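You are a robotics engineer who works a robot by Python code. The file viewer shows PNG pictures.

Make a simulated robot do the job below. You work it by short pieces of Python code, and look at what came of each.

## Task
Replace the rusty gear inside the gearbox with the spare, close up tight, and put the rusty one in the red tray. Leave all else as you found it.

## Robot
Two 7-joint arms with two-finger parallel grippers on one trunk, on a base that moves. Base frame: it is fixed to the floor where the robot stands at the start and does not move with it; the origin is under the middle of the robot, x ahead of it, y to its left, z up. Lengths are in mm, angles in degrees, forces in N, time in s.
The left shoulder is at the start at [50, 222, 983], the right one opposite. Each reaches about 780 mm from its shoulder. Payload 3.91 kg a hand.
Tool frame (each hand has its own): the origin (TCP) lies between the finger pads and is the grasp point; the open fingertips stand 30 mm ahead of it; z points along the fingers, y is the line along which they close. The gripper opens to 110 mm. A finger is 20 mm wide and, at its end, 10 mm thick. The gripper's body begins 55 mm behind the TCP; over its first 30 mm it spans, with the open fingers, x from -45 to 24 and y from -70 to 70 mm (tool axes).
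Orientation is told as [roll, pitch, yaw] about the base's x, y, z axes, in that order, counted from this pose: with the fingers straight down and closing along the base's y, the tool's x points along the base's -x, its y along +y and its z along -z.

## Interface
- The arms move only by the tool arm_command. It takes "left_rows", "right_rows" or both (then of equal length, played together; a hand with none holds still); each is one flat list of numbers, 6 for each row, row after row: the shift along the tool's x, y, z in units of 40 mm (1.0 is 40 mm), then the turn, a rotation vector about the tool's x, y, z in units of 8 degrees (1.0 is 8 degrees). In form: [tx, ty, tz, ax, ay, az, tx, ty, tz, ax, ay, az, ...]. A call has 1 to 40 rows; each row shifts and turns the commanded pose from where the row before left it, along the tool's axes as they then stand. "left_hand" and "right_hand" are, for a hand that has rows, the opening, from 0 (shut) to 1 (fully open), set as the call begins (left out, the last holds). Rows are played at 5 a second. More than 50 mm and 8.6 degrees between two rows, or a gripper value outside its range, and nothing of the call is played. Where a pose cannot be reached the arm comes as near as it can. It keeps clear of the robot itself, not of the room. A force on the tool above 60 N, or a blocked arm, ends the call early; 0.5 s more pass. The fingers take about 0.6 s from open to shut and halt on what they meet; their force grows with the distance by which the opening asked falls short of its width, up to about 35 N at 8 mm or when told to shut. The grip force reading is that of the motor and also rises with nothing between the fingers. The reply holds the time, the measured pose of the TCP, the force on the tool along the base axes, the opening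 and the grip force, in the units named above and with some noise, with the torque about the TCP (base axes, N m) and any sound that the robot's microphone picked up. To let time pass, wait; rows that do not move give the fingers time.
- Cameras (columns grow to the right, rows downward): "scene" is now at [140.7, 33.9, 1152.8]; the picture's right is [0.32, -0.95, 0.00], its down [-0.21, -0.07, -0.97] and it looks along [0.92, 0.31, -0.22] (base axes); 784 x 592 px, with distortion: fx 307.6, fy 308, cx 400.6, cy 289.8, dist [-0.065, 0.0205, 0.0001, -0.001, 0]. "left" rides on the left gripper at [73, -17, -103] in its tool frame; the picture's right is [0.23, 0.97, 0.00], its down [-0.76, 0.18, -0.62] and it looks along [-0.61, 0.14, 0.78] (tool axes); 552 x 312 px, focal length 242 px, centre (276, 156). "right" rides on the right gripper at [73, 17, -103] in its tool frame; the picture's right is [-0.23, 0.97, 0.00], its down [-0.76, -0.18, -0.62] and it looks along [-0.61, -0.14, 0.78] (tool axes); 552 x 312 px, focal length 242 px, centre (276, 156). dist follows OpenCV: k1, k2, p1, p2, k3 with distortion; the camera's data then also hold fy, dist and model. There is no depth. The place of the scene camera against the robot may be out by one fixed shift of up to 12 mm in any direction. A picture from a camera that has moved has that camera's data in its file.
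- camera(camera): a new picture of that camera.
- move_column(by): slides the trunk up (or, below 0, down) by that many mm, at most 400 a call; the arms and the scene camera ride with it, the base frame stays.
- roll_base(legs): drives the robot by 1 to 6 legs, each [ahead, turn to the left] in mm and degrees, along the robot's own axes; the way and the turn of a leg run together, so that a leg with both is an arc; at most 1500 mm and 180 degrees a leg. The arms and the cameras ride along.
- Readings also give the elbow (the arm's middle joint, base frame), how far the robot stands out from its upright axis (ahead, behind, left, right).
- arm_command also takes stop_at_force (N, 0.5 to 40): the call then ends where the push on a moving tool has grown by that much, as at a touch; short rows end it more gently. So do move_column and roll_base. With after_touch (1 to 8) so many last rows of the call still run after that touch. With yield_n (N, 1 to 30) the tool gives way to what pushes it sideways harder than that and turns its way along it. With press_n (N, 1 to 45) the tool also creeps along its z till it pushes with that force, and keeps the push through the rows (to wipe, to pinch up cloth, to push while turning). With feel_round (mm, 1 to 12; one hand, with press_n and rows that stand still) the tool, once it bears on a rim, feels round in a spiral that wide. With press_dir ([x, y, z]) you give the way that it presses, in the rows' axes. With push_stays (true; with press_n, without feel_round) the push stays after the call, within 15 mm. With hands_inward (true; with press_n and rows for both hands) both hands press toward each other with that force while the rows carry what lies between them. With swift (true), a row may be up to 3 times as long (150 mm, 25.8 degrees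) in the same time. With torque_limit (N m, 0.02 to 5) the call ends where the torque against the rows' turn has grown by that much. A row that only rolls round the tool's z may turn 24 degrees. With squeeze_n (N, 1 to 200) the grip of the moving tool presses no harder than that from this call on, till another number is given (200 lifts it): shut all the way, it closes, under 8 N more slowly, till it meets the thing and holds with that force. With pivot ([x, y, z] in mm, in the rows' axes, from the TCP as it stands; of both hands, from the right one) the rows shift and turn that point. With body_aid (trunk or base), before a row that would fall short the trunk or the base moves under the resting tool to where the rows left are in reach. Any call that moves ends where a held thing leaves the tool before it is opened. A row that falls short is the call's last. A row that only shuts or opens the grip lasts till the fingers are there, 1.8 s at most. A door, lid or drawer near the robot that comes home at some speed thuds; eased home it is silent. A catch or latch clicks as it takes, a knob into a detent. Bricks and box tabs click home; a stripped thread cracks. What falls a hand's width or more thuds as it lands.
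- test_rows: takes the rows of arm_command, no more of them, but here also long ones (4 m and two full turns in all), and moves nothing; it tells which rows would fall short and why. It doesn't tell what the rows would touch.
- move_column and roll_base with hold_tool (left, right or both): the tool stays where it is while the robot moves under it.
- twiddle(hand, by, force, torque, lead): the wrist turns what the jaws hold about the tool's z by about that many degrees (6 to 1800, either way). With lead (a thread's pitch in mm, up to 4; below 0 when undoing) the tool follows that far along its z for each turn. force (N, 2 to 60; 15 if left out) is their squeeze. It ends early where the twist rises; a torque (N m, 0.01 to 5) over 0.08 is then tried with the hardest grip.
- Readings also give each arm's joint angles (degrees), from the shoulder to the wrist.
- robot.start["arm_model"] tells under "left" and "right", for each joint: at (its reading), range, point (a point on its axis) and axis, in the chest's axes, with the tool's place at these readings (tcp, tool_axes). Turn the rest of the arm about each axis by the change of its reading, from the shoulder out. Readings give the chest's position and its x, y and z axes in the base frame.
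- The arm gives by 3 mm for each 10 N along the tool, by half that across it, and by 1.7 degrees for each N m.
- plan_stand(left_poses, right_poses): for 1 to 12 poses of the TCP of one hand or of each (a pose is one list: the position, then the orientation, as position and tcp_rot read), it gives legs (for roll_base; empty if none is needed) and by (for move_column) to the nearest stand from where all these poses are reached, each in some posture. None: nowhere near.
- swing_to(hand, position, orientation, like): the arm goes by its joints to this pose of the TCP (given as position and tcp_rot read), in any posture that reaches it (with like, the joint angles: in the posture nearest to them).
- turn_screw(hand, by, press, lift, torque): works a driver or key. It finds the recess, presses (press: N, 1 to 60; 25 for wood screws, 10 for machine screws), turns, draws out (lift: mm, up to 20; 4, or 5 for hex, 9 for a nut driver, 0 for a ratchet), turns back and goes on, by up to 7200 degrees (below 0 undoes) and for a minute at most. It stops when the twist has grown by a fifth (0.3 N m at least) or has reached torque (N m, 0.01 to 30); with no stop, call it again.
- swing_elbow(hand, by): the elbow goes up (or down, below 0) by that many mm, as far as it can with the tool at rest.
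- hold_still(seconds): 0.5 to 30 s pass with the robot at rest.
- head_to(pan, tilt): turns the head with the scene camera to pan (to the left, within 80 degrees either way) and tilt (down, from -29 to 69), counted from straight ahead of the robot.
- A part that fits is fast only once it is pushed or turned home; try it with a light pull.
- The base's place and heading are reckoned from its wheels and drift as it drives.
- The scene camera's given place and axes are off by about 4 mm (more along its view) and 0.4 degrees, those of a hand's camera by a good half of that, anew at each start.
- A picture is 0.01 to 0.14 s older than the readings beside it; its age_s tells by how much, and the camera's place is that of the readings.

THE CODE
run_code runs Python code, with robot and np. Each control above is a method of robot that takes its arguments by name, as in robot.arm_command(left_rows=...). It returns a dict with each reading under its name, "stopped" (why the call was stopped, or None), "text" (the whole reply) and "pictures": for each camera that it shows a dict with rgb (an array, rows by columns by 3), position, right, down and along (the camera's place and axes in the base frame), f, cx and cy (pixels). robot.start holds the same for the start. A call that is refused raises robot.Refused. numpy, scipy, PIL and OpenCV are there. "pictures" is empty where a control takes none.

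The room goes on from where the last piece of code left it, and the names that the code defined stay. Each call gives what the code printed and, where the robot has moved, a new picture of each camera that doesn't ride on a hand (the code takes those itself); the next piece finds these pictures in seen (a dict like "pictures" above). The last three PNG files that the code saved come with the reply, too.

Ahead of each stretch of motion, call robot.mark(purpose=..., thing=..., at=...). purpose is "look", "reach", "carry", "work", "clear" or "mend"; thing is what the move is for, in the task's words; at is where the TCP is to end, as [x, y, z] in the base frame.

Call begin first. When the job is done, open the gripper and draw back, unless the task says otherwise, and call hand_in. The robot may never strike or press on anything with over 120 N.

Request:
begin()

```text
The code runs in /workdir/runs/start0.
t: 0.0
left_position: [369.0, 166.5, 1158.9]
left_tcp_rot: [-0.1, 0.1, 0.1]
left_wrist_force: [-0.4, -0.7, 0.1]
left_moment: [0.0, 0.01, -0.01]
left_opening: 110.1
left_grasp_force: 0.1
left_joint angles: [149.8, 28.8, -108.0, 75.2, 137.9, -115.2, 49.1]
left_elbow: [192.1, 351.4, 1212.8]
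right_position: [380.6, -135.7, 1098.6]
right_tcp_rot: [0.0, 0.0, 0.0]
right_wrist_force: [-0.9, 0.6, 0.0]
right_moment: [-0.05, 0.0, -0.02]
right_opening: 109.8
right_grasp_force: 0.0
right_joint angles: [130.2, 30.8, -86.2, 85.2, -54.8, 115.2, -116.3]
right_elbow: [252.3, -358.4, 1154.8]
trunk travel left (down, up): [-225.0, 257.0]
robot x, y, heading: [-1.5, 1.0, 0.1]
stands out: [426.0, 293.0, 420.0, 422.0]
chest position: [-0.8, 0.1, 982.1]
chest axes: [[1.0, 0.0, 0.0], [0.0, 1.0, 0.0], [0.0, 0.0, 1.0]]
head pan, tilt: [18.6, 12.9]
at 0 s; pictures: scene
```

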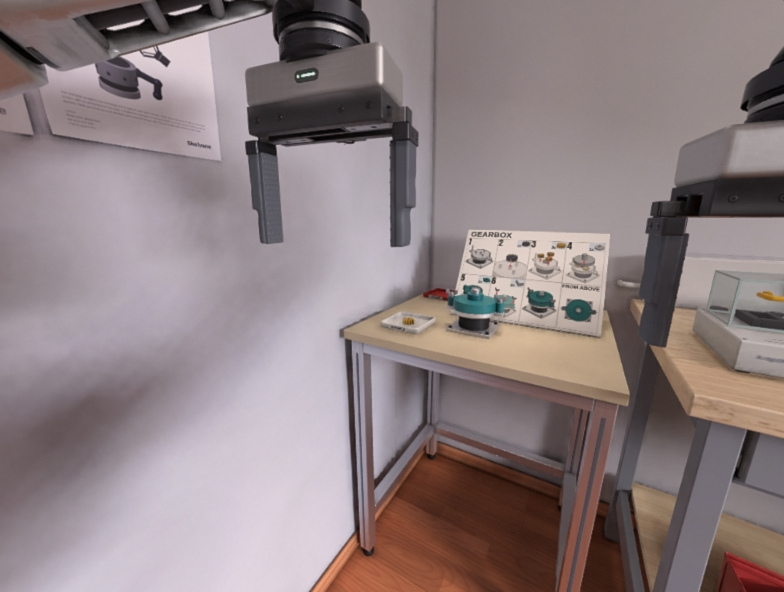

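```python
from PIL import Image
import cv2, json
s=robot.start
for k,v in s.items():
    if k not in('pictures','text'): print(k,v)
p=s['pictures']['scene']
print({k:v for k,v in p.items() if k!='rgb'})
def crop(p,x0,y0,x1,y1,sc=4,name='crop.png'):
    im=Image.fromarray(p['rgb'][y0:y1,x0:x1]); im=im.resize((int(im.width*sc),int(im.height*sc)),Image.LANCZOS); im.save(name)
crop(p,330,210,650,420,4,'a.png')
print([m for m in dir(robot) if not m.startswith('_')])
```

```text
stopped None
t 0.0
left_position [369.0, 166.5, 1158.9]
left_tcp_rot [-0.1, 0.1, 0.1]
left_wrist_force [-0.4, -0.7, 0.1]
left_moment [0.0, 0.01, -0.01]
left_opening 110.1
left_grasp_force 0.1
left_joint angles [149.8, 28.8, -108.0, 75.2, 137.9, -115.2, 49.1]
left_elbow [192.1, 351.4, 1212.8]
right_position [380.6, -135.7, 1098.6]
right_tcp_rot [0.0, 0.0, 0.0]
right_wrist_force [-0.9, 0.6, 0.0]
right_moment [-0.05, 0.0, -0.02]
right_opening 109.8
right_grasp_force 0.0
right_joint angles [130.2, 30.8, -86.2, 85.2, -54.8, 115.2, -116.3]
right_elbow [252.3, -358.4, 1154.8]
trunk travel left (down, up) [-225.0, 257.0]
robot x, y, heading [-1.5, 1.0, 0.1]
stands out [426.0, 293.0, 420.0, 422.0]
chest position [-0.8, 0.1, 982.1]
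chest axes [[1.0, 0.0, 0.0], [0.0, 1.0, 0.0], [0.0, 0.0, 1.0]]
head pan, tilt [18.6, 12.9]
arm_model {'left': {'at': [149.84, 28.84, -108.04, 75.24, 137.9, -115.17, 49.06], 'range': [[-66.0, 170.0], [-23.0, 147.0], [-147.0, 147.0], [2.0, 144.0], [-164.0, 164.0], [-115.0, 115.0], [-172.0, 172.0]], 'point': [[50.0, 157.8, 0.0], [50.0, 222.2, 0.0], [89.3, 265.3, 67.6], [191.0, 349.1, 230.2], [251.7, 299.8, 282.9], [368.0, 166.1, 366.3], [368.0, 166.1, 311.3]], 'axis': [[0.0, -1.0, 0.0], [-0.8646, 0.0, 0.5025], [-0.4402, -0.4823, -0.7574], [0.7471, 0.2712, -0.6069], [-0.5939, 0.6825, -0.426], [-0.7546, -0.6562, 0.0005], [-0.0001, 0.001, 1.0]], 'slides': [False, False, False, False, False, False, False], 'tcp': [368.0, 165.9, 176.3], 'tool_axes': [[-1.0, -0.0012, -0.0001], [-0.0012, 1.0, -0.001], [0.0001, -0.001, -1.0]]}, 'right': {'at': [130.22, 30.85, -86.21, 85.25, -54.84, 115.16, -116.28], 'range': [[-66.0, 170.0], [-23.0, 147.0], [-147.0, 147.0], [2.0, 144.0], [-164.0, 164.0], [-115.0, 115.0], [-172.0, 172.0]], 'point': [[50.0, -157.8, 0.0], [50.0, -222.2, 0.0], [108.5, -268.0, 49.5], [252.0, -357.7, 172.6], [301.5, -294.6, 222.2], [380.1, -135.7, 305.6], [380.1, -135.7, 250.6]], 'axis': [[0.0, -1.0, 0.0], [0.6458, 0.0, -0.7635], [0.6555, -0.5127, 0.5544], [-0.6702, -0.0567, 0.74], [0.4011, 0.8112, 0.4254], [-0.8965, 0.4431, 0.0002], [0.0, 0.0003, -1.0]], 'slides': [False, False, False, False, False, False, False], 'tcp': [380.0, -135.6, 115.6], 'tool_axes': [[-1.0, 0.0004, 0.0], [0.0004, 1.0, 0.0003], [0.0, 0.0003, -1.0]]}}
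{'position': array([ 140.7,   33.9, 1152.8]), 'right': array([ 0.3185, -0.9479,  0.    ]), 'down': array([-0.212 , -0.0712, -0.9747]), 'along': array([ 0.9239,  0.3104, -0.2236]), 'f': 307.6, 'cx': 400.6, 'cy': 289.8, 'fy': 308.0, 'dist': array([-0.065 ,  0.0205,  0.0001, -0.001 ,  0.    ]), 'model': 'radial', 'age_s': 0.043}
['Refused', 'start']
at 0 s; pictures: a.png
```

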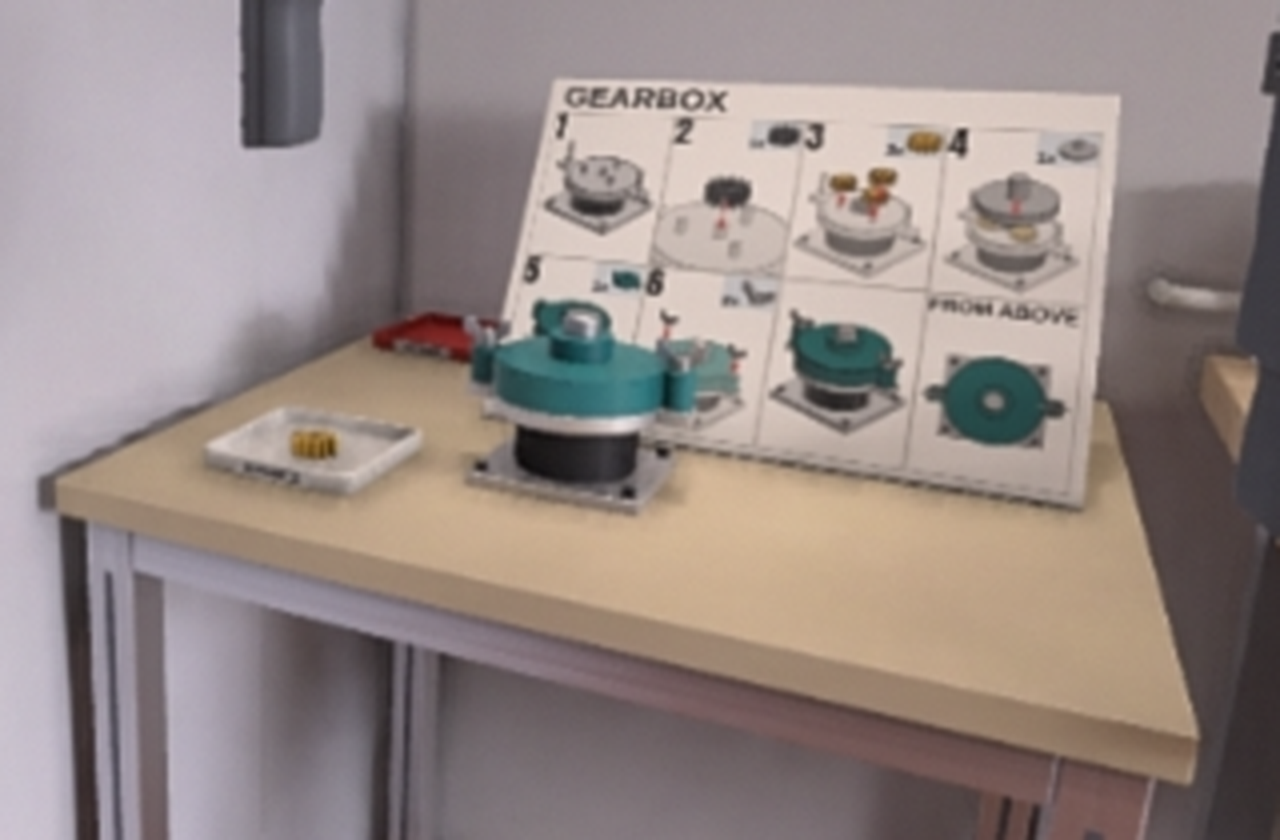

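```python
def ray(p,u,v):
    fy=p.get('fy',p['f'])
    if p.get('dist') is not None:
        K=np.array([[p['f'],0,p['cx']],[0,fy,p['cy']],[0,0,1.]])
        xy=cv2.undistortPointsIter(np.array([[[u,v]]],float),K,np.array(p['dist'],float),None,None,(cv2.TERM_CRITERIA_COUNT|cv2.TERM_CRITERIA_EPS,50,1e-9))[0,0]
    else: xy=[(u-p['cx'])/p['f'],(v-p['cy'])/fy]
    d=np.array(p['along'])+xy[0]*np.array(p['right'])+xy[1]*np.array(p['down'])
    return np.array(p['position'],float),d/np.linalg.norm(d)
def onz(p,u,v,z):
    o,d=ray(p,u,v); return o+d*(z-o[2])/d[2]
def proj(p,X):
    X=np.atleast_2d(np.array(X,float))-np.array(p['position'])
    x=X@np.array(p['right']);y=X@np.array(p['down']);z=X@np.array(p['along'])
    x=x/z;y=y/z
    if p.get('dist') is not None:
        k1,k2,p1,p2,k3=p['dist'];r2=x*x+y*y;f=1+k1*r2+k2*r2*r2+k3*r2**3
        x,y=x*f+2*p1*x*y+p2*(r2+2*x*x),y*f+p1*(r2+2*y*y)+2*p2*x*y
    return np.c_[p['cx']+p['f']*x,p['cy']+p.get('fy',p['f'])*y]
def tri(obs):
    A=np.zeros((3,3));b=np.zeros(3)
    for p,u,v in obs:
        o,d=ray(p,u,v);M=np.eye(3)-np.outer(d,d);A+=M;b+=M@o
    X=np.linalg.solve(A,b)
    return X,[np.round(proj(p,X)[0]-[u,v],1) for p,u,v in obs]
np.set_printoptions(precision=1,suppress=True)
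P0=p
print('FL leg foot',onz(p,368,553,0),'BL foot',onz(p,431,457,0))
for uv in [(312,590),(356,545),(440,452),(520,480),(605,515)]: print('skirting',onz(p,*uv,0))
for z in (750,800,850,900):
    print(z,[onz(p,*uv,z) for uv in [(344,331),(629,395),(607,311),(422,294)]])
for c in('left','right'):
    r=robot.camera(camera=c); q=r['pictures'][c]; Image.fromarray(q['rgb']).resize((1104,624)).save(c+'.png'); print({k:v for k,v in q.items() if k!='rgb'})
```

```text
FL leg foot [881.8 405.    0. ] BL foot [1408.5  298.8    0. ]
skirting [718.4 528.    0. ]
skirting [893.6 458.3   0. ]
skirting [1456.5  262.9    0. ]
skirting [1391.6 -123.3    0. ]
skirting [1307.8 -448.5    0. ]
750 [array([1091.8,  574.7,  750. ]), array([ 914.9, -282.3,  750. ]), array([1694.9, -447.2,  750. ]), array([1744.4,  447.8,  750. ])]
800 [array([973.7, 507.5, 800. ]), array([ 818.8, -243. ,  800. ]), array([1502. , -387.5,  800. ]), array([1545.3,  396.5,  800. ])]
850 [array([855.7, 440.4, 850. ]), array([ 722.7, -203.8,  850. ]), array([1309.1, -327.8,  850. ]), array([1346.3,  345.1,  850. ])]
900 [array([737.6, 373.3, 900. ]), array([ 626.6, -164.5,  900. ]), array([1116.2, -268. ,  900. ]), array([1147.2,  293.7,  900. ])]
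{'position': array([ 295.4,  148.7, 1263.5]), 'right': array([-0.2,  1. , -0. ]), 'down': array([0.8, 0.2, 0.6]), 'along': array([ 0.6,  0.1, -0.8]), 'f': 242.1, 'cx': 276.0, 'cy': 156.0, 'age_s': 0.018}
{'position': array([ 307.1, -119.4, 1201.5]), 'right': array([0.2, 1. , 0. ]), 'down': array([ 0.8, -0.2,  0.6]), 'along': array([ 0.6, -0.1, -0.8]), 'f': 242.1, 'cx': 276.0, 'cy': 156.0, 'age_s': 0.031}
at 0 s; pictures: left.png, right.png
```

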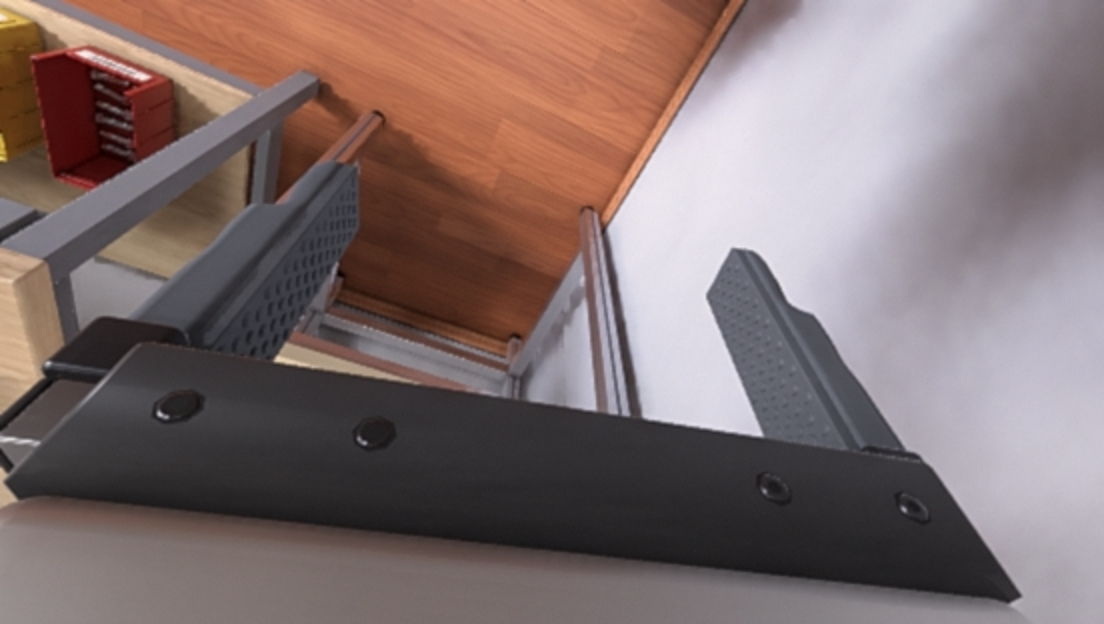

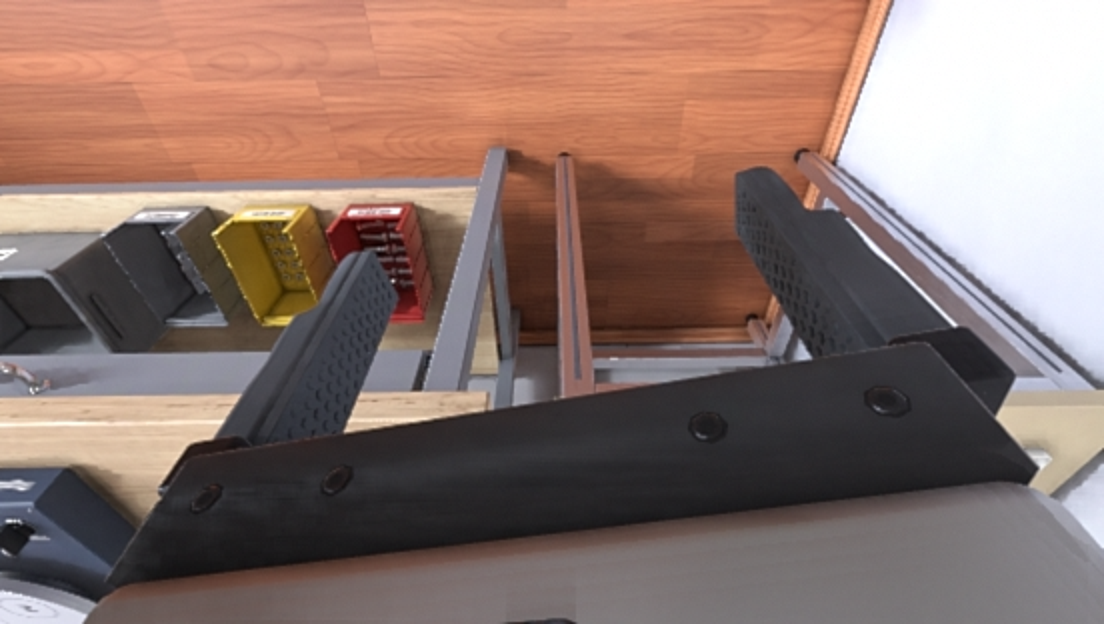

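```python
def ortho(p,z,xr,yr,res,name=None,grid=None):
    # image: up = +x, left = +y
    xs=np.arange(xr[1],xr[0],-res);ys=np.arange(yr[1],yr[0],-res)
    X,Y=np.meshgrid(xs,ys,indexing='ij')
    P=np.c_[X.ravel(),Y.ravel(),np.full(X.size,z)]
    uv=proj(p,P); zz=(P-np.array(p['position']))@np.array(p['along'])
    uv[zz<=1]=-100
    uv=np.clip(uv,-1000,3000)
    im=cv2.remap(p['rgb'],uv[:,0].reshape(X.shape).astype('f4'),uv[:,1].reshape(X.shape).astype('f4'),cv2.INTER_CUBIC)
    im=np.ascontiguousarray(im)
    if grid:
        ov=im.copy()
        for x in np.arange(np.ceil(xr[0]/grid)*grid,xr[1],grid):
            r=int(round((xr[1]-x)/res));cv2.line(ov,(0,r),(im.shape[1],r),(0,255,255),1);cv2.putText(im,'%d'%x,(2,r-2),0,0.4,(0,0,255),1);cv2.putText(ov,'%d'%x,(2,r-2),0,0.4,(0,0,255),1)
        for y in np.arange(np.ceil(yr[0]/grid)*grid,yr[1],grid):
            c=int(round((yr[1]-y)/res));cv2.line(ov,(c,0),(c,im.shape[0]),(0,255,255),1);cv2.putText(im,'%d'%y,(c+2,12),0,0.4,(0,0,255),1);cv2.putText(ov,'%d'%y,(c+2,12),0,0.4,(0,0,255),1)
        im=cv2.addWeighted(im,0.7,ov,0.3,0)
    if name: Image.fromarray(im).save(name)
    return im
L0=robot.camera(camera='left')['pictures']['left'];R0=robot.camera(camera='right')['pictures']['right']
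ortho(P0,0,(200,1700),(-900,900),2,'a.png',100)
ortho(R0,0,(200,1700),(-900,900),2,'b.png',100)
ortho(L0,0,(200,1700),(-900,900),2,'c.png',100)
```

```text
at 0 s; pictures: a.png, b.png, c.png
```

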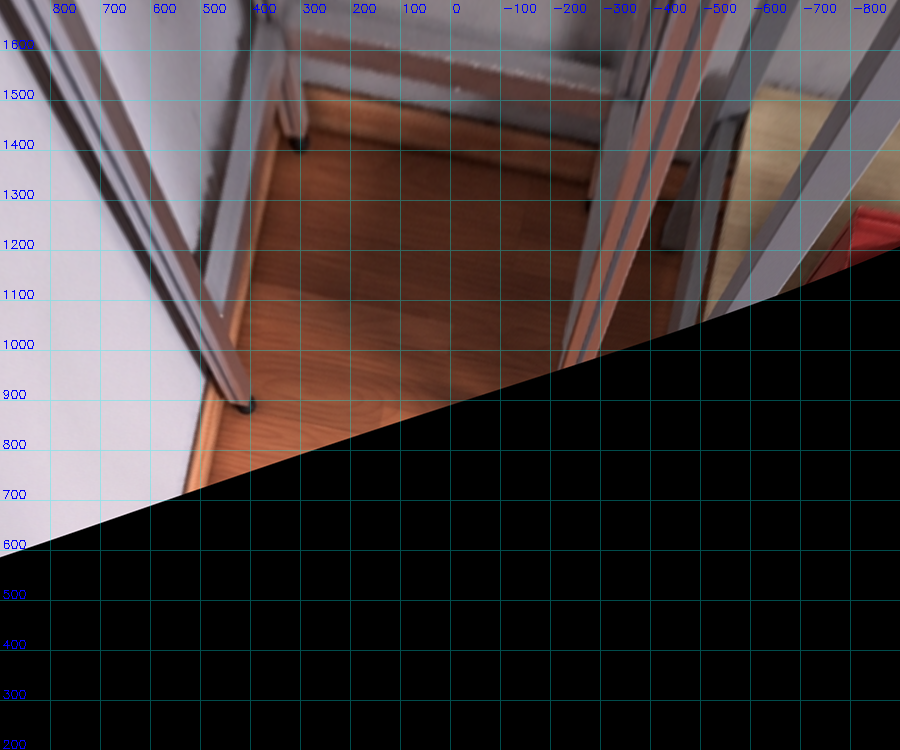

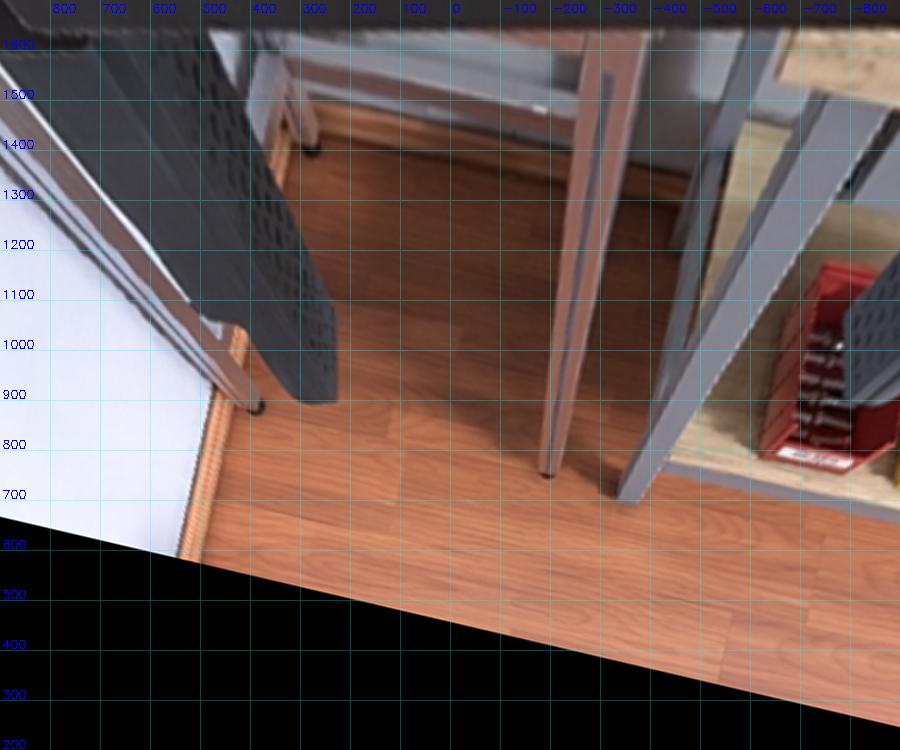

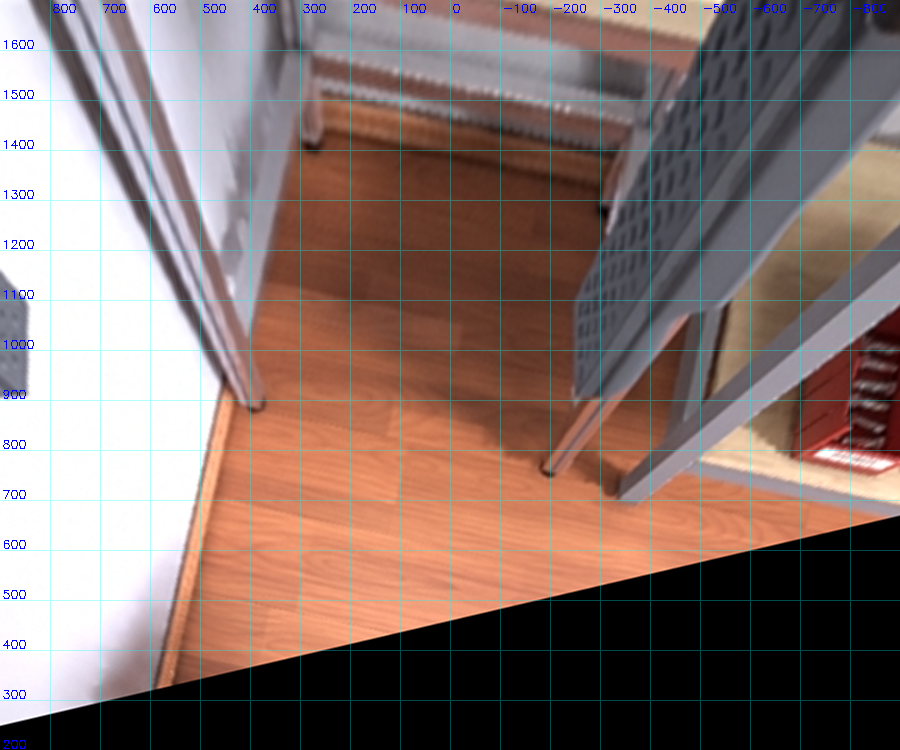

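```python
th=np.radians(-12.3);U=np.array([np.cos(th),np.sin(th),0]);V=np.array([-np.sin(th),np.cos(th),0])
def room(X): return np.array([X@U,X@V,X[2]])
X,e=tri([(P0,629,395),(L0,273/2,357/2)]);print(X,e)
for z in (830,840,850,860):
  print(z)
  for n,uv in dict(FL=(344,331),FR=(629,395),gb_fl=(447,329),gb_fr=(489,335),gb_br=(499,323),spare=(408.5,323),red_fl=(423.5,297),red_fr=(447,300),board_r=(601,337)).items():
    print('  ',n,room(onz(P0,*uv,z)))
ortho(P0,850,(600,1500),(-400,550),1,'a.png',100)
```

```text
[ 818.7 -178.2  794.7] [array([-34.5,  -2.5]), array([-26.4,  -4.4])]
830
   FL [782.6 648.9 830. ]
   FR [790.5 -52.3 830. ]
   gb_fl [955.5 392.9 830. ]
   gb_fr [970.3 269.1 830. ]
   gb_br [1091.6  269.6  830. ]
   spare [944.3 520.3 830. ]
   red_fl [1270.4  631.   830. ]
   red_fr [1275.2  525.4  830. ]
   board_r [1114.8  -16.8  830. ]
840
   FL [762.4 630.7 840. ]
   FR [770.  -48.7 840. ]
   gb_fl [930.  382.7 840. ]
   gb_fr [944.3 262.7 840. ]
   gb_br [1061.8  263.2  840. ]
   spare [919.1 506.1 840. ]
   red_fl [1235.1  613.4  840. ]
   red_fr [1239.7  511.1  840. ]
   board_r [1084.3  -14.4  840. ]
850
   FL [742.2 612.6 850. ]
   FR [749.6 -45.1 850. ]
   gb_fl [904.4 372.5 850. ]
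   gb_fr [918.2 256.3 850. ]
   gb_br [1032.   256.8  850. ]
   spare [893.9 492.  850. ]
   red_fl [1199.8  595.8  850. ]
   red_fr [1204.2  496.8  850. ]
   board_r [1053.8  -11.9  850. ]
860
   FL [722.  594.4 860. ]
   FR [729.1 -41.6 860. ]
   gb_fl [878.8 362.3 860. ]
   gb_fr [892.2 249.9 860. ]
   gb_br [1002.2  250.4  860. ]
   spare [868.6 477.8 860. ]
   red_fl [1164.5  578.2  860. ]
   red_fr [1168.8  482.5  860. ]
   board_r [1023.3   -9.4  860. ]
at 0 s; pictures: a.png
```

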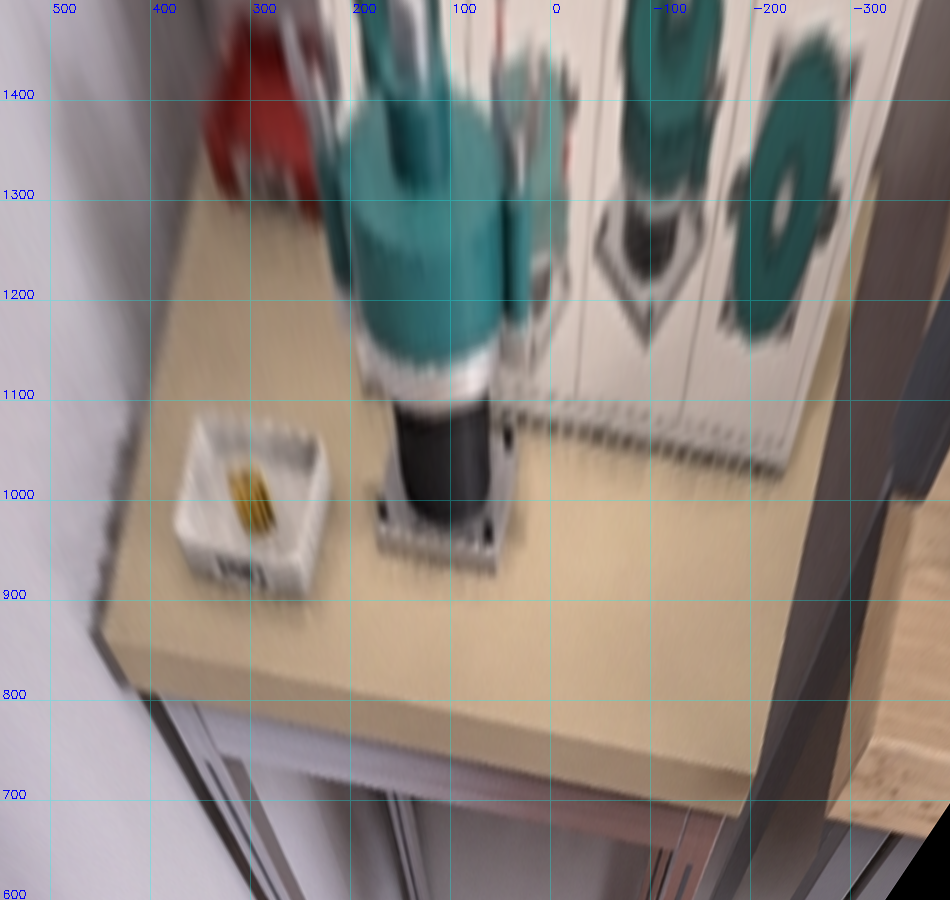

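```python
def base(u,v,z): return u*U+v*V+np.array([0,0,z])
def pose(u,v,z,r=0,pi=0,y=-12.3): return list(map(float,base(u,v,z)))+[r,pi,y]
tests={
 'L gb':dict(left_poses=[pose(968,315,940),pose(900,492,870),pose(880,100,870)]),
 'R gb':dict(right_poses=[pose(968,315,940),pose(900,492,870),pose(880,100,870)]),
 'L all':dict(left_poses=[pose(968,315,940),pose(900,492,870),pose(880,100,870),pose(1245,545,890)]),
 'L all tilt':dict(left_poses=[pose(968,315,940),pose(900,492,870),pose(880,100,870),pose(1245,545,890,0,-40)]),
 'L red':dict(left_poses=[pose(1245,545,890)]),
 'R red':dict(right_poses=[pose(1245,545,890)]),
 'R red tilt':dict(right_poses=[pose(1245,545,890,0,-40,20)]),
}
for k,a in tests.items():
    try:
        r=robot.plan_stand(**a);print(k,r['text'])
    except Exception as e: print(k,'ERR',e)
```

```text
L gb legs: [[450.0, 0.0], [0.0, -15.0]]
by: 100.0
R gb legs: [[0.0, 15.9], [546.0, 0.0], [0.0, 14.1]]
by: 0.0
L all legs: None
by: None
L all tilt legs: [[0.0, 14.0], [618.5, 0.0], [0.0, -44.0]]
by: 100.0
L red legs: [[0.0, 14.0], [618.5, 0.0], [0.0, -104.0]]
by: 100.0
R red legs: [[0.0, 14.0], [618.5, 0.0], [0.0, 76.0]]
by: 0.0
R red tilt legs: [[0.0, 14.0], [618.5, 0.0], [0.0, 46.0]]
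by: 0.0
at 0 s; pictures: scene
```

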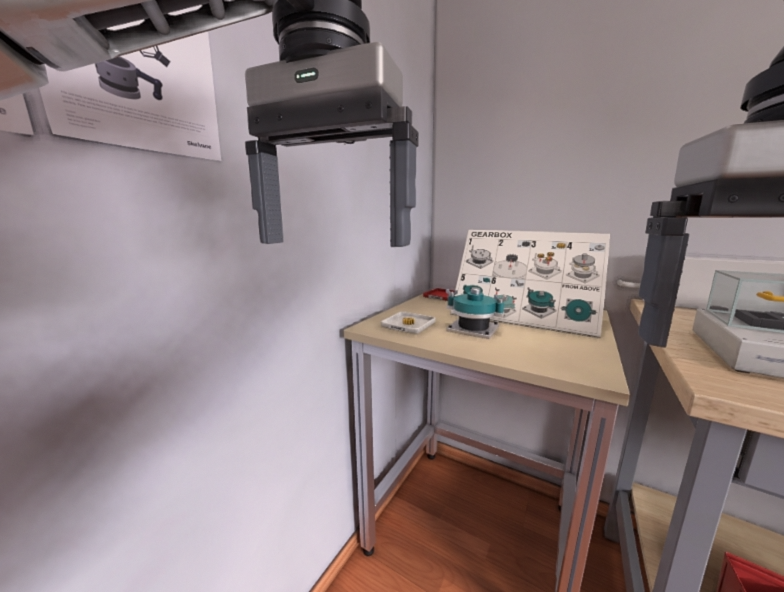

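```python
from scipy.spatial.transform import Rotation as Rot
from scipy.optimize import least_squares, minimize
AM=robot.start['arm_model']
R0m=np.diag([-1.,1,-1])
def rpy2R(rpy): return Rot.from_euler('xyz',rpy,degrees=True).as_matrix()@R0m
def R2rpy(R): return Rot.from_matrix(R@R0m.T).as_euler('xyz',degrees=True)
def rod(a,t):
    K=np.array([[0,-a[2],a[1]],[a[2],0,-a[0]],[-a[1],a[0],0]]);return np.eye(3)+np.sin(t)*K+(1-np.cos(t))*K@K
AMn={h:dict(at=np.array(m['at']),pt=np.array(m['point']),ax=np.array(m['axis'])/np.linalg.norm(m['axis'],axis=1)[:,None],tcp=np.array(m['tcp']),R=Rot.from_matrix(np.array(m['tool_axes']).T).as_matrix(),rg=np.array(m['range'])) for h,m in AM.items()}
def fk(h,q):
    m=AMn[h];R=np.eye(3);t=np.zeros(3);pts=[];axs=[]
    for i in range(7):
        pts.append(R@m['pt'][i]+t);axs.append(R@m['ax'][i])
        Ri=rod(m['ax'][i],np.radians(q[i]-m['at'][i]));ti=m['pt'][i]-Ri@m['pt'][i]
        t=R@ti+t;R=R@Ri
    return R@m['tcp']+t,R@m['R'],np.array(pts),np.array(axs)
def ik(h,p,R,q0,qref=None,w=0.02):
    m=AMn[h];qref=q0 if qref is None else qref
    def f(q):
        pp,RR,_,_=fk(h,q);return np.r_[pp-p,200*Rot.from_matrix(RR@R.T).as_rotvec(),w*(q-qref)]
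    r=least_squares(f,np.clip(q0,m['rg'][:,0]+.01,m['rg'][:,1]-.01),bounds=(m['rg'][:,0],m['rg'][:,1]))
    return r.x,np.linalg.norm(r.fun[:6])
def Rz(d): return Rot.from_euler('z',d,degrees=True).as_matrix()
def tochest(st,pr,rpy):
    Rb=Rz(st[2]);return Rb.T@(np.array(pr,float)-[st[0],st[1],st[3]]),Rb.T@rpy2R(rpy)
qn={'left':np.array([40,20,-20,90,60,-60,0.]),'right':np.array([40,20,-20,90,-60,60,0.])}
print(fk('left',np.zeros(7))[:2],fk('right',np.zeros(7))[:2])
for st in [(540,250,0,1200),(540,250,8,1200),(540,250,8,1150)]:
    print(st)
    for h,n,pr,rpy in [('right','gb',(968,315,950),(0,0,30)),('right','gb hi',(968,315,1030),(0,0,30)),('right','nutL',(968,395,950),(0,0,30)),('right','spare',(900,492,880),(0,0,45)),('right','park',(850,130,900),(0,0,30)),('right','park',(970,90,900),(0,0,30)),('left','gb',(968,330,930),(0,0,-20)),('left','red',(1245,545,885),(0,-50,0)),('left','park',(800,480,1100),(0,-40,-20))]:
        p,R=tochest(st,pr,rpy);q,e=ik(h,p,R,AMn[h]['at'],np.array([40,20,-40,90,0,0,0.]))
        el=Rz(st[2])@fk(h,q)[2][3]+[st[0],st[1],st[3]]
        print('  ',h,n,q,'err %.1f'%e,'elbow',el)
```

```text
(array([  49.8,  222. , -775.6]), array([[-1., -0., -0.],
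       [-0.,  1., -0.],
       [ 0., -0., -1.]])) (array([  49.8, -222. , -775.6]), array([[-1., -0.,  0.],
       [-0.,  1.,  0.],
       [-0.,  0., -1.]]))
(540, 250, 0, 1200)
   right gb [  96.6   -1.1 -110.2   78.6  -79.    71.6 -133.2] err 0.0 elbow [ 886.    52.3 1227.3]
   right gb hi [ 102.2    1.  -101.6   79.7  -75.9   81.3 -133.6] err 0.0 elbow [ 882.    42.1 1258.9]
   right nutL [  94.5  -17.4 -110.5   58.5  -74.5   73.9 -137. ] err 0.0 elbow [ 868.1  134.6 1214.8]
   right spare [  66.8  -23.   -90.1   58.8 -113.4   79.9 -142.5] err 35.1 elbow [ 834.6  162.4 1095.1]
   right park [  90.8   37.4 -115.5  126.3 -104.9   69.7 -118.6] err 0.0 elbow [ 837.4 -138.7 1194.9]
   right park [  87.9   39.1 -108.3  101.8  -95.8   71.2 -146.1] err 0.0 elbow [ 832.4 -145.4 1184.9]
   left gb [  46.5   16.9  -48.9   98.8   48.4 -115.    36.6] err 0.0 elbow [ 808.7  544.3 1010.4]
   left red [ 48.   20.  -28.   49.   26.1 -40.4   9.6] err 0.0 elbow [ 812.   565.2 1023.7]
   left park [ 71.8  96.3 -48.4 144.  104.6 -71.7  27.4] err 74.5 elbow [ 577.4  769.7 1218.1]
(540, 250, 8, 1200)
   right gb [  96.8   10.1 -109.9   88.   -82.3   71.6 -126.5] err 0.0 elbow [ 917.3   44.8 1228.2]
   right gb hi [ 101.4   12.3 -100.5   89.1  -78.7   82.3 -127. ] err 0.0 elbow [ 913.6   33.5 1254.6]
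   right nutL [  95.7   -5.7 -110.4   70.   -77.    72.5 -129.3] err 0.0 elbow [ 904.3  125.7 1222.4]
   right spare [  69.4  -23.   -90.6   51.5 -109.6   83.4 -141.4] err 3.8 elbow [ 848.3  204.9 1106.2]
   right park [  78.2   50.8 -103.8  132.8 -111.4   78.7 -116.9] err 0.0 elbow [ 846.9 -151.6 1153.7]
   right park [  78.5   52.8  -97.2  109.6 -102.3   77.1 -143.3] err 0.0 elbow [ 841.3 -159.2 1158.5]
   left gb [  48.3    6.   -50.4   90.    43.1 -115.    29.7] err 0.0 elbow [ 784.8  524.9 1011.5]
   left red [ 58.5   5.6 -27.6  27.7  27.1 -33.1  -1.1] err 0.0 elbow [ 815.9  533.1 1059.8]
   left park [ 73.9  78.7 -51.3 144.   93.4 -76.8  35.9] err 56.3 elbow [ 592.1  773.3 1191.5]
(540, 250, 8, 1150)
   right gb [  99.7   11.7 -104.    89.2  -80.1   78.3 -126.7] err 0.0 elbow [ 915.3   36.5 1195. ]
   right gb hi [ 104.2   12.5  -94.9   87.5  -76.1   88.9 -127.7] err 0.0 elbow [ 910.2   32.1 1220.6]
   right nutL [  99.8   -4.4 -105.5   71.3  -75.2   78.  -129.2] err 0.0 elbow [ 903.7  118.9 1194.9]
   right spare [  78.6  -23.   -92.7   54.3  -99.5   85.2 -139.1] err 0.6 elbow [ 859.9  206.5 1096.7]
   right park [  78.2   52.5  -92.3  136.4 -103.5   87.2 -117.7] err 0.0 elbow [ 842.4 -158.  1108.8]
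   right park [  79.8   54.3  -89.3  112.5  -98.4   85.3 -143.5] err 0.0 elbow [ 837.4 -165.  1116.6]
   left gb [  59.3    9.5  -56.3   91.9   57.2 -115.    37.7] err 0.0 elbow [ 811.9  545.5 1008.1]
   left red [ 58.1   9.1 -29.   40.3  25.7 -43.3   4.3] err 0.0 elbow [ 810.8  550.2 1008.6]
   left park [ 83.6  74.6 -45.6 144.  100.7 -86.1  42.3] err 39.5 elbow [ 612.1  770.4 1153.5]
at 0 s; pictures: none, as the robot has not moved
```

```python
r=robot.test_rows(left_rows=[-3,0,2,0,0,0]);print(r['text']);print(list(r.keys()))
def swivel_set(h,p,R,st):
    out=[]
    for j3 in range(-140,1,10):
        m=AMn[h]
        def f(x):
            q=np.r_[x[:2],j3,x[2:]];pp,RR,_,_=fk(h,q);return np.r_[pp-p,200*Rot.from_matrix(RR@R.T).as_rotvec()]
        lo=np.delete(m['rg'][:,0],2);hi=np.delete(m['rg'][:,1],2)
        x0=np.array([40-j3*.6,20,90,-j3*.9+5,-100,40]);x0=np.clip(x0,lo+1,hi-1)
        r=least_squares(f,x0,bounds=(lo,hi))
        if np.linalg.norm(r.fun)<1:
            q=np.r_[r.x[:2],j3,r.x[2:]];el=Rz(st[2])@fk(h,q)[2][3]+[st[0],st[1],st[3]];out.append((q,el))
    return out
for st in [(490,150,-25,1230),(470,130,-20,1200)]:
    print(st)
    for h,n,pr,rpy in [('left','gb',(968,315,950),(0,0,0)),('left','gb hi',(968,315,1020),(0,0,0)),('left','nutL',(968,395,960),(0,0,0)),('left','spare',(900,492,880),(0,0,0)),('left','park',(850,130,900),(0,0,0)),('left','park',(970,90,900),(0,0,0)),('left','red',(1245,545,885),(0,-45,10))]:
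        p,R=tochest(st,pr,rpy);o=swivel_set(h,p,R,st)
        if not o: print('  ',n,'none');continue
        print('  ',n,'lowest',o[-1][0].round(),o[-1][1].round(),'max v',max(e[1] for q,e in o).round(),'highest',o[0][0][2],o[0][1].round())
```

```text
every row is in reach
['stopped', 'text', 'every row is in reach', 'pictures']
(490, 150, -25, 1230)
   gb lowest [  13.   54.  -10.  114.   59. -108.   52.] [ 783.  522. 1061.] max v 557.0 highest -140.0 [ 838.  541. 1264.]
   gb hi lowest [  28.   66.  -20.  117.   75. -108.   60.] [ 811.  543. 1127.] max v 561.0 highest -140.0 [ 821.  554. 1277.]
   nutL lowest [ -7.  92. -10. 114.  85. -74.  49.] [ 773.  591. 1233.] max v 593.0 highest -140.0 [ 771.  593. 1223.]
   spare lowest [-22. 115. -40. 114.  95. -24.  41.] [ 797.  555. 1332.] max v 623.0 highest -140.0 [ 658.  619. 1163.]
   park lowest [  29.   33.  -50.  120.   46. -109.   86.] [ 816.  405. 1010.] max v 418.0 highest -140.0 [ 921.  323. 1293.]
   park lowest [  33.   14.  -30.   91.   29. -113.   57.] [813. 313. 996.] max v 369.0 highest -140.0 [ 921.  298. 1284.]
   red lowest [ 31.  46.   0.  42.  36. -39.   4.] [ 832.  472. 1063.] max v 509.0 highest -140.0 [ 882.  484. 1188.]
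(470, 130, -20, 1200)
   gb lowest [  29.   53.  -20.  107.   61. -111.   48.] [ 771.  504. 1046.] max v 542.0 highest -140.0 [ 806.  522. 1259.]
   gb hi lowest [  45.   60.  -30.  108.   75. -113.   54.] [ 794.  518. 1101.] max v 544.0 highest -140.0 [ 790.  531. 1281.]
   nutL lowest [  15.   56.    0.  106.   60. -114.   34.] [ 737.  531. 1044.] max v 577.0 highest -140.0 [ 753.  572. 1228.]
   spare lowest [-18. 113. -30. 109. 101. -38.  31.] [ 734.  567. 1294.] max v 611.0 highest -140.0 [ 651.  611. 1156.]
   park lowest [  36.   31.  -50.  117.   51. -112.   82.] [796. 397. 995.] max v 419.0 highest -140.0 [ 877.  336. 1291.]
   park lowest [  39.   11.  -30.   86.   29. -115.   52.] [797. 295. 984.] max v 362.0 highest -140.0 [ 882.  296. 1271.]
   red lowest [ 57.  39.   0.  16.  30. -35. -14.] [ 849.  428. 1090.] max v 443.0 highest -140.0 [ 859.  435. 1126.]
at 0 s; pictures: scene
```

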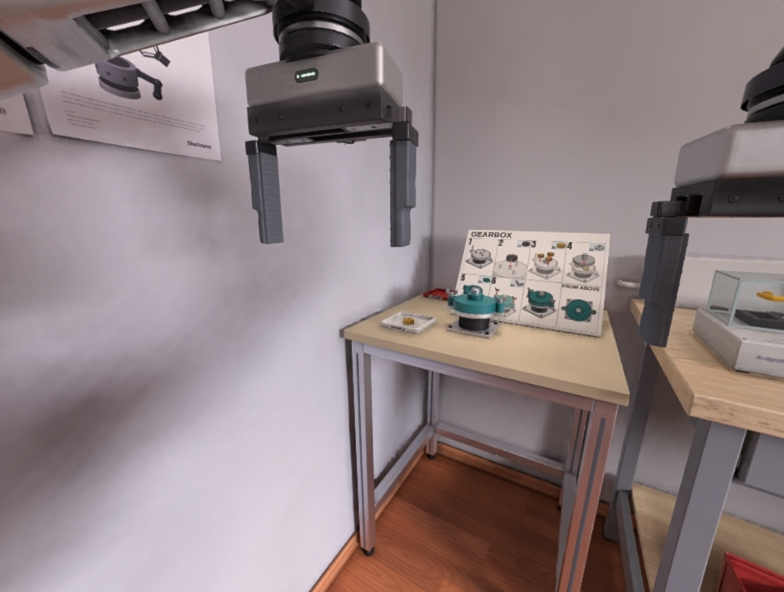

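```python
robot.mark(purpose='reach',thing='gearbox',at=[1010,100,1020])
r=robot.move_column(by=220);print(r['text'])
r=robot.head_to(pan=20,tilt=44);print(r['stopped'])
P1=robot.camera(camera='scene')['pictures']['scene']
print({k:v for k,v in P1.items() if k!='rgb'})
crop(P1,330,100,650,340,4,'a.png')
```

```text
t: 3.3
left_position: [368.6, 166.7, 1378.5]
left_tcp_rot: [-0.1, 0.1, 0.1]
left_wrist_force: [-1.0, 0.3, 0.7]
left_moment: [0.02, -0.03, -0.02]
left_opening: 110.1
left_grasp_force: 0.2
left_joint angles: [149.8, 28.9, -108.2, 75.4, 137.9, -114.9, 49.0]
left_elbow: [190.4, 347.0, 1433.0]
right_position: [380.2, -135.7, 1318.6]
right_tcp_rot: [0.0, 0.0, 0.0]
right_wrist_force: [0.2, -0.3, 1.0]
right_moment: [-0.01, -0.02, 0.01]
right_opening: 109.8
right_grasp_force: 0.0
right_joint angles: [130.1, 31.0, -86.2, 85.5, -54.9, 115.0, -116.2]
right_elbow: [251.9, -358.7, 1375.9]
trunk travel left (down, up): [-445.0, 37.0]
robot x, y, heading: [-1.5, 1.0, 0.1]
stands out: [425.0, 293.0, 421.0, 422.0]
chest position: [-0.2, 0.0, 1203.3]
chest axes: [[1.0, 0.0, 0.0001], [0.0, 1.0, 0.0], [-0.0001, 0.0, 1.0]]
head pan, tilt: [18.6, 12.9]
None
{'position': array([ 126.1,   31.3, 1318. ]), 'right': array([ 0.3, -0.9,  0. ]), 'down': array([-0.7, -0.2, -0.7]), 'along': array([ 0.7,  0.2, -0.7]), 'f': 307.6, 'cx': 400.6, 'cy': 289.8, 'fy': 308.0, 'dist': array([-0.1,  0. ,  0. , -0. ,  0. ]), 'model': 'radial', 'age_s': 0.045}
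at 5 s; pictures: scene, a.png
```

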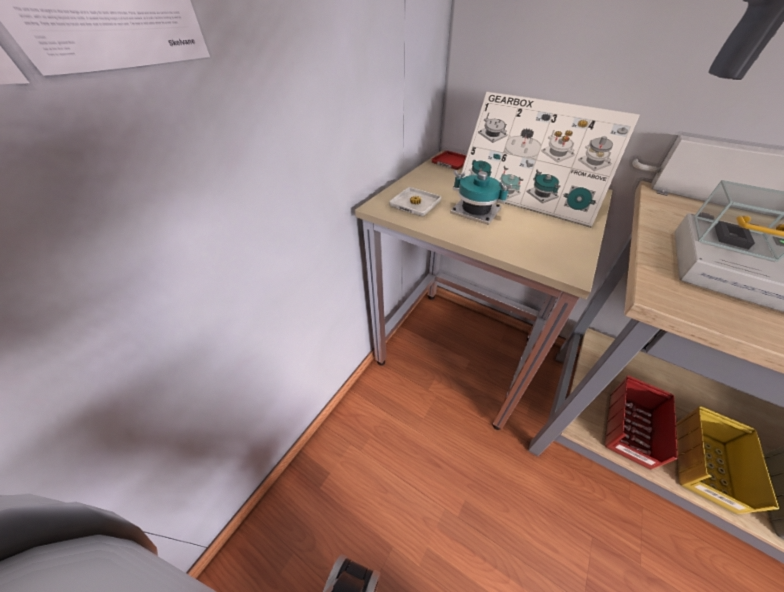

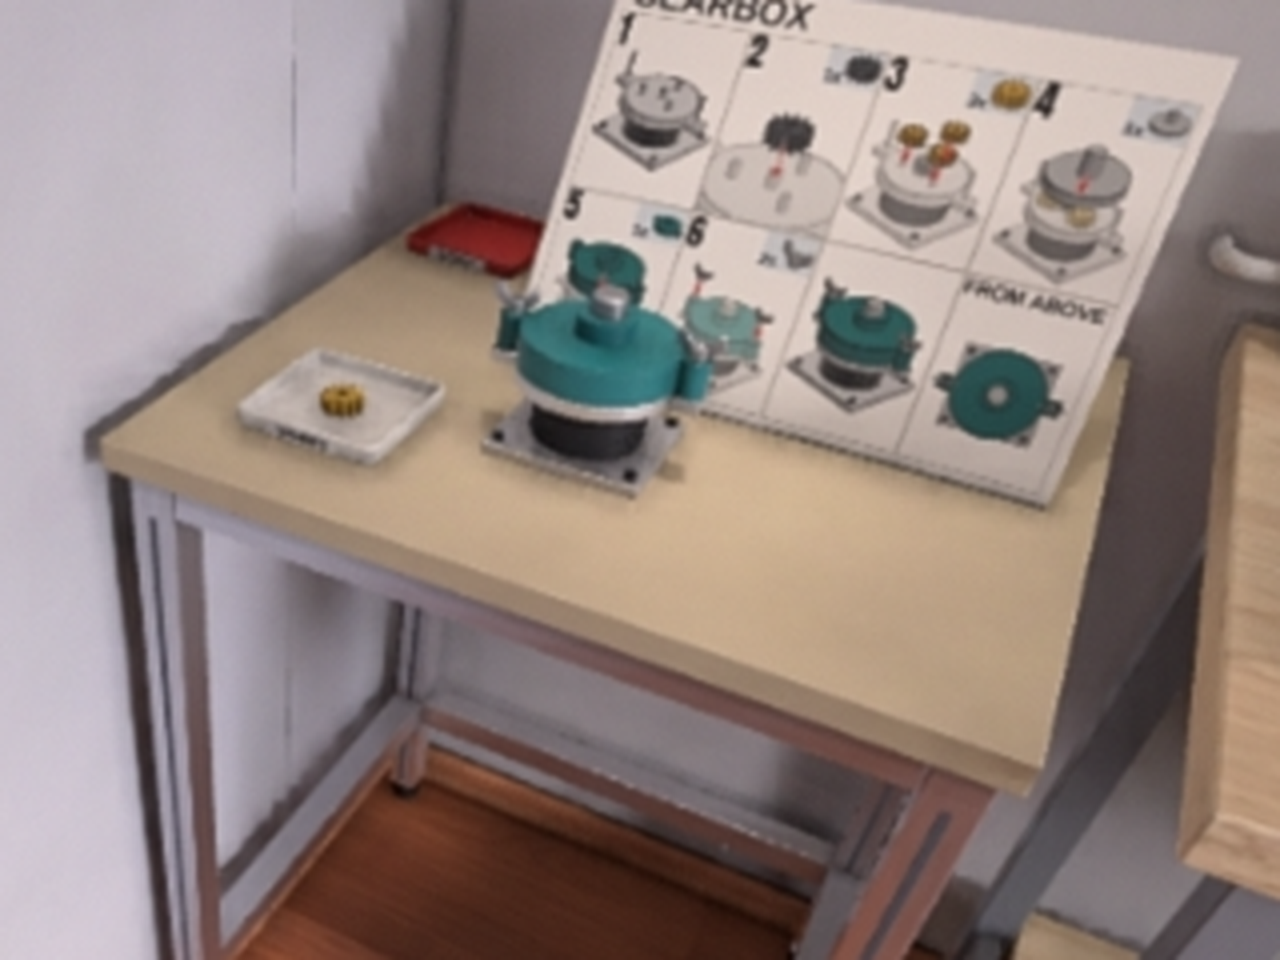

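```python
np.set_printoptions(precision=1,suppress=True)
def c0(x,y): return (P0,330+x/4-.375,210+y/4-.375)
def c1(x,y): return (P1,330+x/4-.375,100+y/4-.375)
pts=dict(FL=[c0(57,482),c1(103,441)],FR=[c0(1196,741),c1(1036,768)],spare=[c0(313,438),c1(342,392)],shaft=[c0(582,315),c1(609,292)],
 boltFR=[c0(628,493),c1(629,475)],boltFL=[c0(480,466),c1(497,436)],boardTR=[c0(1120,96),c1(1238,60)],boardBR=[c0(1083,503),c1(1046,502)],
 boardTL=[c0(554,79),(P1,486.5,92.5)],redFL=[c0(374,336),c1(409,238)],redBL=[c0(426,314),c1(468,204)],nutL=[c0(484,335),c1(515,302)],nutR=[c0(681,360),c1(696,355)],
 benchFL=[(P0,694,393),(P1,632,307)],scale=[(P0,716,271),(P1,721,181)])
for k,o in pts.items():
    X,e=tri(o);print(k,room(X),X,e)
print('wheel',onz(P1,350,565,60),onz(P1,350,565,100))
for uv in [(372,352),(190,572),(280,458)]: print('wall top of skirting',room(onz(P1,*uv,60)))
for uv in [(374,360),(198,577),(284,467)]: print('skirting foot',room(onz(P1,*uv,0)))
print(room(onz(P1,381,363,0)),room(onz(P1,496,428,0)),room(onz(P1,536,452,0)))
```

```text
FL [740.8 611.5 853.2] [854.1 439.6 853.2] [array([ 0.1, -0. ]), array([-0.,  0.])]
FR [732.7 -40.8 858.5] [ 707.2 -195.9  858.5] [array([-0.5, -0.2]), array([0.3, 0.2])]
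spare [877.7 485.  868. ] [960.9 286.9 868. ] [array([ 0., -0.]), array([-0.,  0.])]
shaft [927.6 305.6 971.3] [971.4 100.9 971.3] [array([-0.3, -0. ]), array([0.2, 0.1])]
boltFR [879.3 253.6 869.5] [913.1  60.5 869.5] [array([-0.1, -0. ]), array([0.1, 0. ])]
boltFL [875.9 353.9 870.7] [931.2 159.1 870.7] [array([ 0., -0.]), array([0., 0.])]
boardTR [1155.6   -4.3 1119.3] [1128.2 -250.3 1119.3] [array([ 0.3, -0. ]), array([-0.3, -0.1])]
boardBR [1010.6   -5.6  868.3] [ 986.2 -220.8  868.3] [array([-0.4, -0.1]), array([0.3, 0.1])]
boardTL [1139.4  401.6 1121. ] [1198.8  149.7 1121. ] [array([ 0.5, -0. ]), array([-0.6, -0. ])]
redFL [1177.6  586.2  869.7] [1275.4  321.9  869.7] [array([ 0.1, -0. ]), array([-0.1,  0. ])]
redBL [1282.3  576.6  872.7] [1375.7  290.2  872.7] [array([ 0.5, -0. ]), array([-0.5,  0. ])]
nutL [922.4 372.1 950.1] [980.5 167.  950.1] [array([ 0.3, -0. ]), array([-0.2, -0. ])]
nutR [901.  231.8 955.8] [929.7  34.5 955.8] [array([-0.3, -0. ]), array([0.3, 0.1])]
benchFL [643.5 -99.1 926. ] [ 607.6 -233.9  926. ] [array([1.3, 0.4]), array([-0.8, -0.4])]
scale [ 989.9 -194.7 1054.2] [ 925.7 -401.1 1054.2] [array([0.3, 0. ]), array([-0.3, -0.1])]
wheel [133.6 201.4  60. ] [133.4 196.  100. ]
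wall top of skirting [773.1 636.7  60. ]
wall top of skirting [-194.   631.8   60. ]
wall top of skirting [189.7 647.9  60. ]
skirting foot [771.  627.7   0. ]
skirting foot [-201.7  626.2    0. ]
skirting foot [178.6 637.7   0. ]
[775.5 588.2   0. ] [770.  -11.6   0. ] [ 761.8 -186.7    0. ]
at 5 s; pictures: none, as the robot has not moved
```

```python
robot.mark(purpose='reach',thing='gearbox',at=[845,105,1378])
r=robot.roll_base(legs=[[225,11],[225,-23.4]]);print(r['text'])
P2=robot.camera(camera='scene')['pictures']['scene']
crop(P2,230,130,600,400,3.5,'a.png')
L2=robot.camera(camera='left')['pictures']['left']
Image.fromarray(L2['rgb'][::-1,::-1]).resize((1104,624),Image.LANCZOS).save('b.png')
```

```text
t: 8.1
left_position: [840.4, 105.1, 1380.1]
left_tcp_rot: [-0.1, 0.0, -11.7]
left_wrist_force: [0.1, -0.6, -0.8]
left_moment: [-0.02, -0.02, 0.0]
left_opening: 110.1
left_grasp_force: 0.0
left_joint angles: [149.9, 28.9, -108.1, 75.4, 137.9, -115.1, 49.1]
left_elbow: [704.3, 319.5, 1434.2]
right_position: [789.5, -192.2, 1319.5]
right_tcp_rot: [0.0, 0.0, -11.9]
right_wrist_force: [0.8, 0.0, -0.4]
right_moment: [0.0, -0.01, 0.0]
right_opening: 109.8
right_grasp_force: 0.0
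right_joint angles: [130.1, 30.9, -86.1, 85.3, -54.9, 115.2, -116.2]
right_elbow: [618.6, -382.1, 1374.0]
trunk travel left (down, up): [-445.0, 37.0]
robot x, y, heading: [444.1, 16.2, -11.9]
stands out: [425.0, 293.0, 421.0, 422.0]
chest position: [445.6, 19.3, 1202.1]
chest axes: [[0.9785, -0.2064, 0.0003], [0.2064, 0.9785, -0.0001], [-0.0003, 0.0002, 1.0]]
head pan, tilt: [20.0, 44.1]
at 8 s; pictures: scene, a.png, b.png
```

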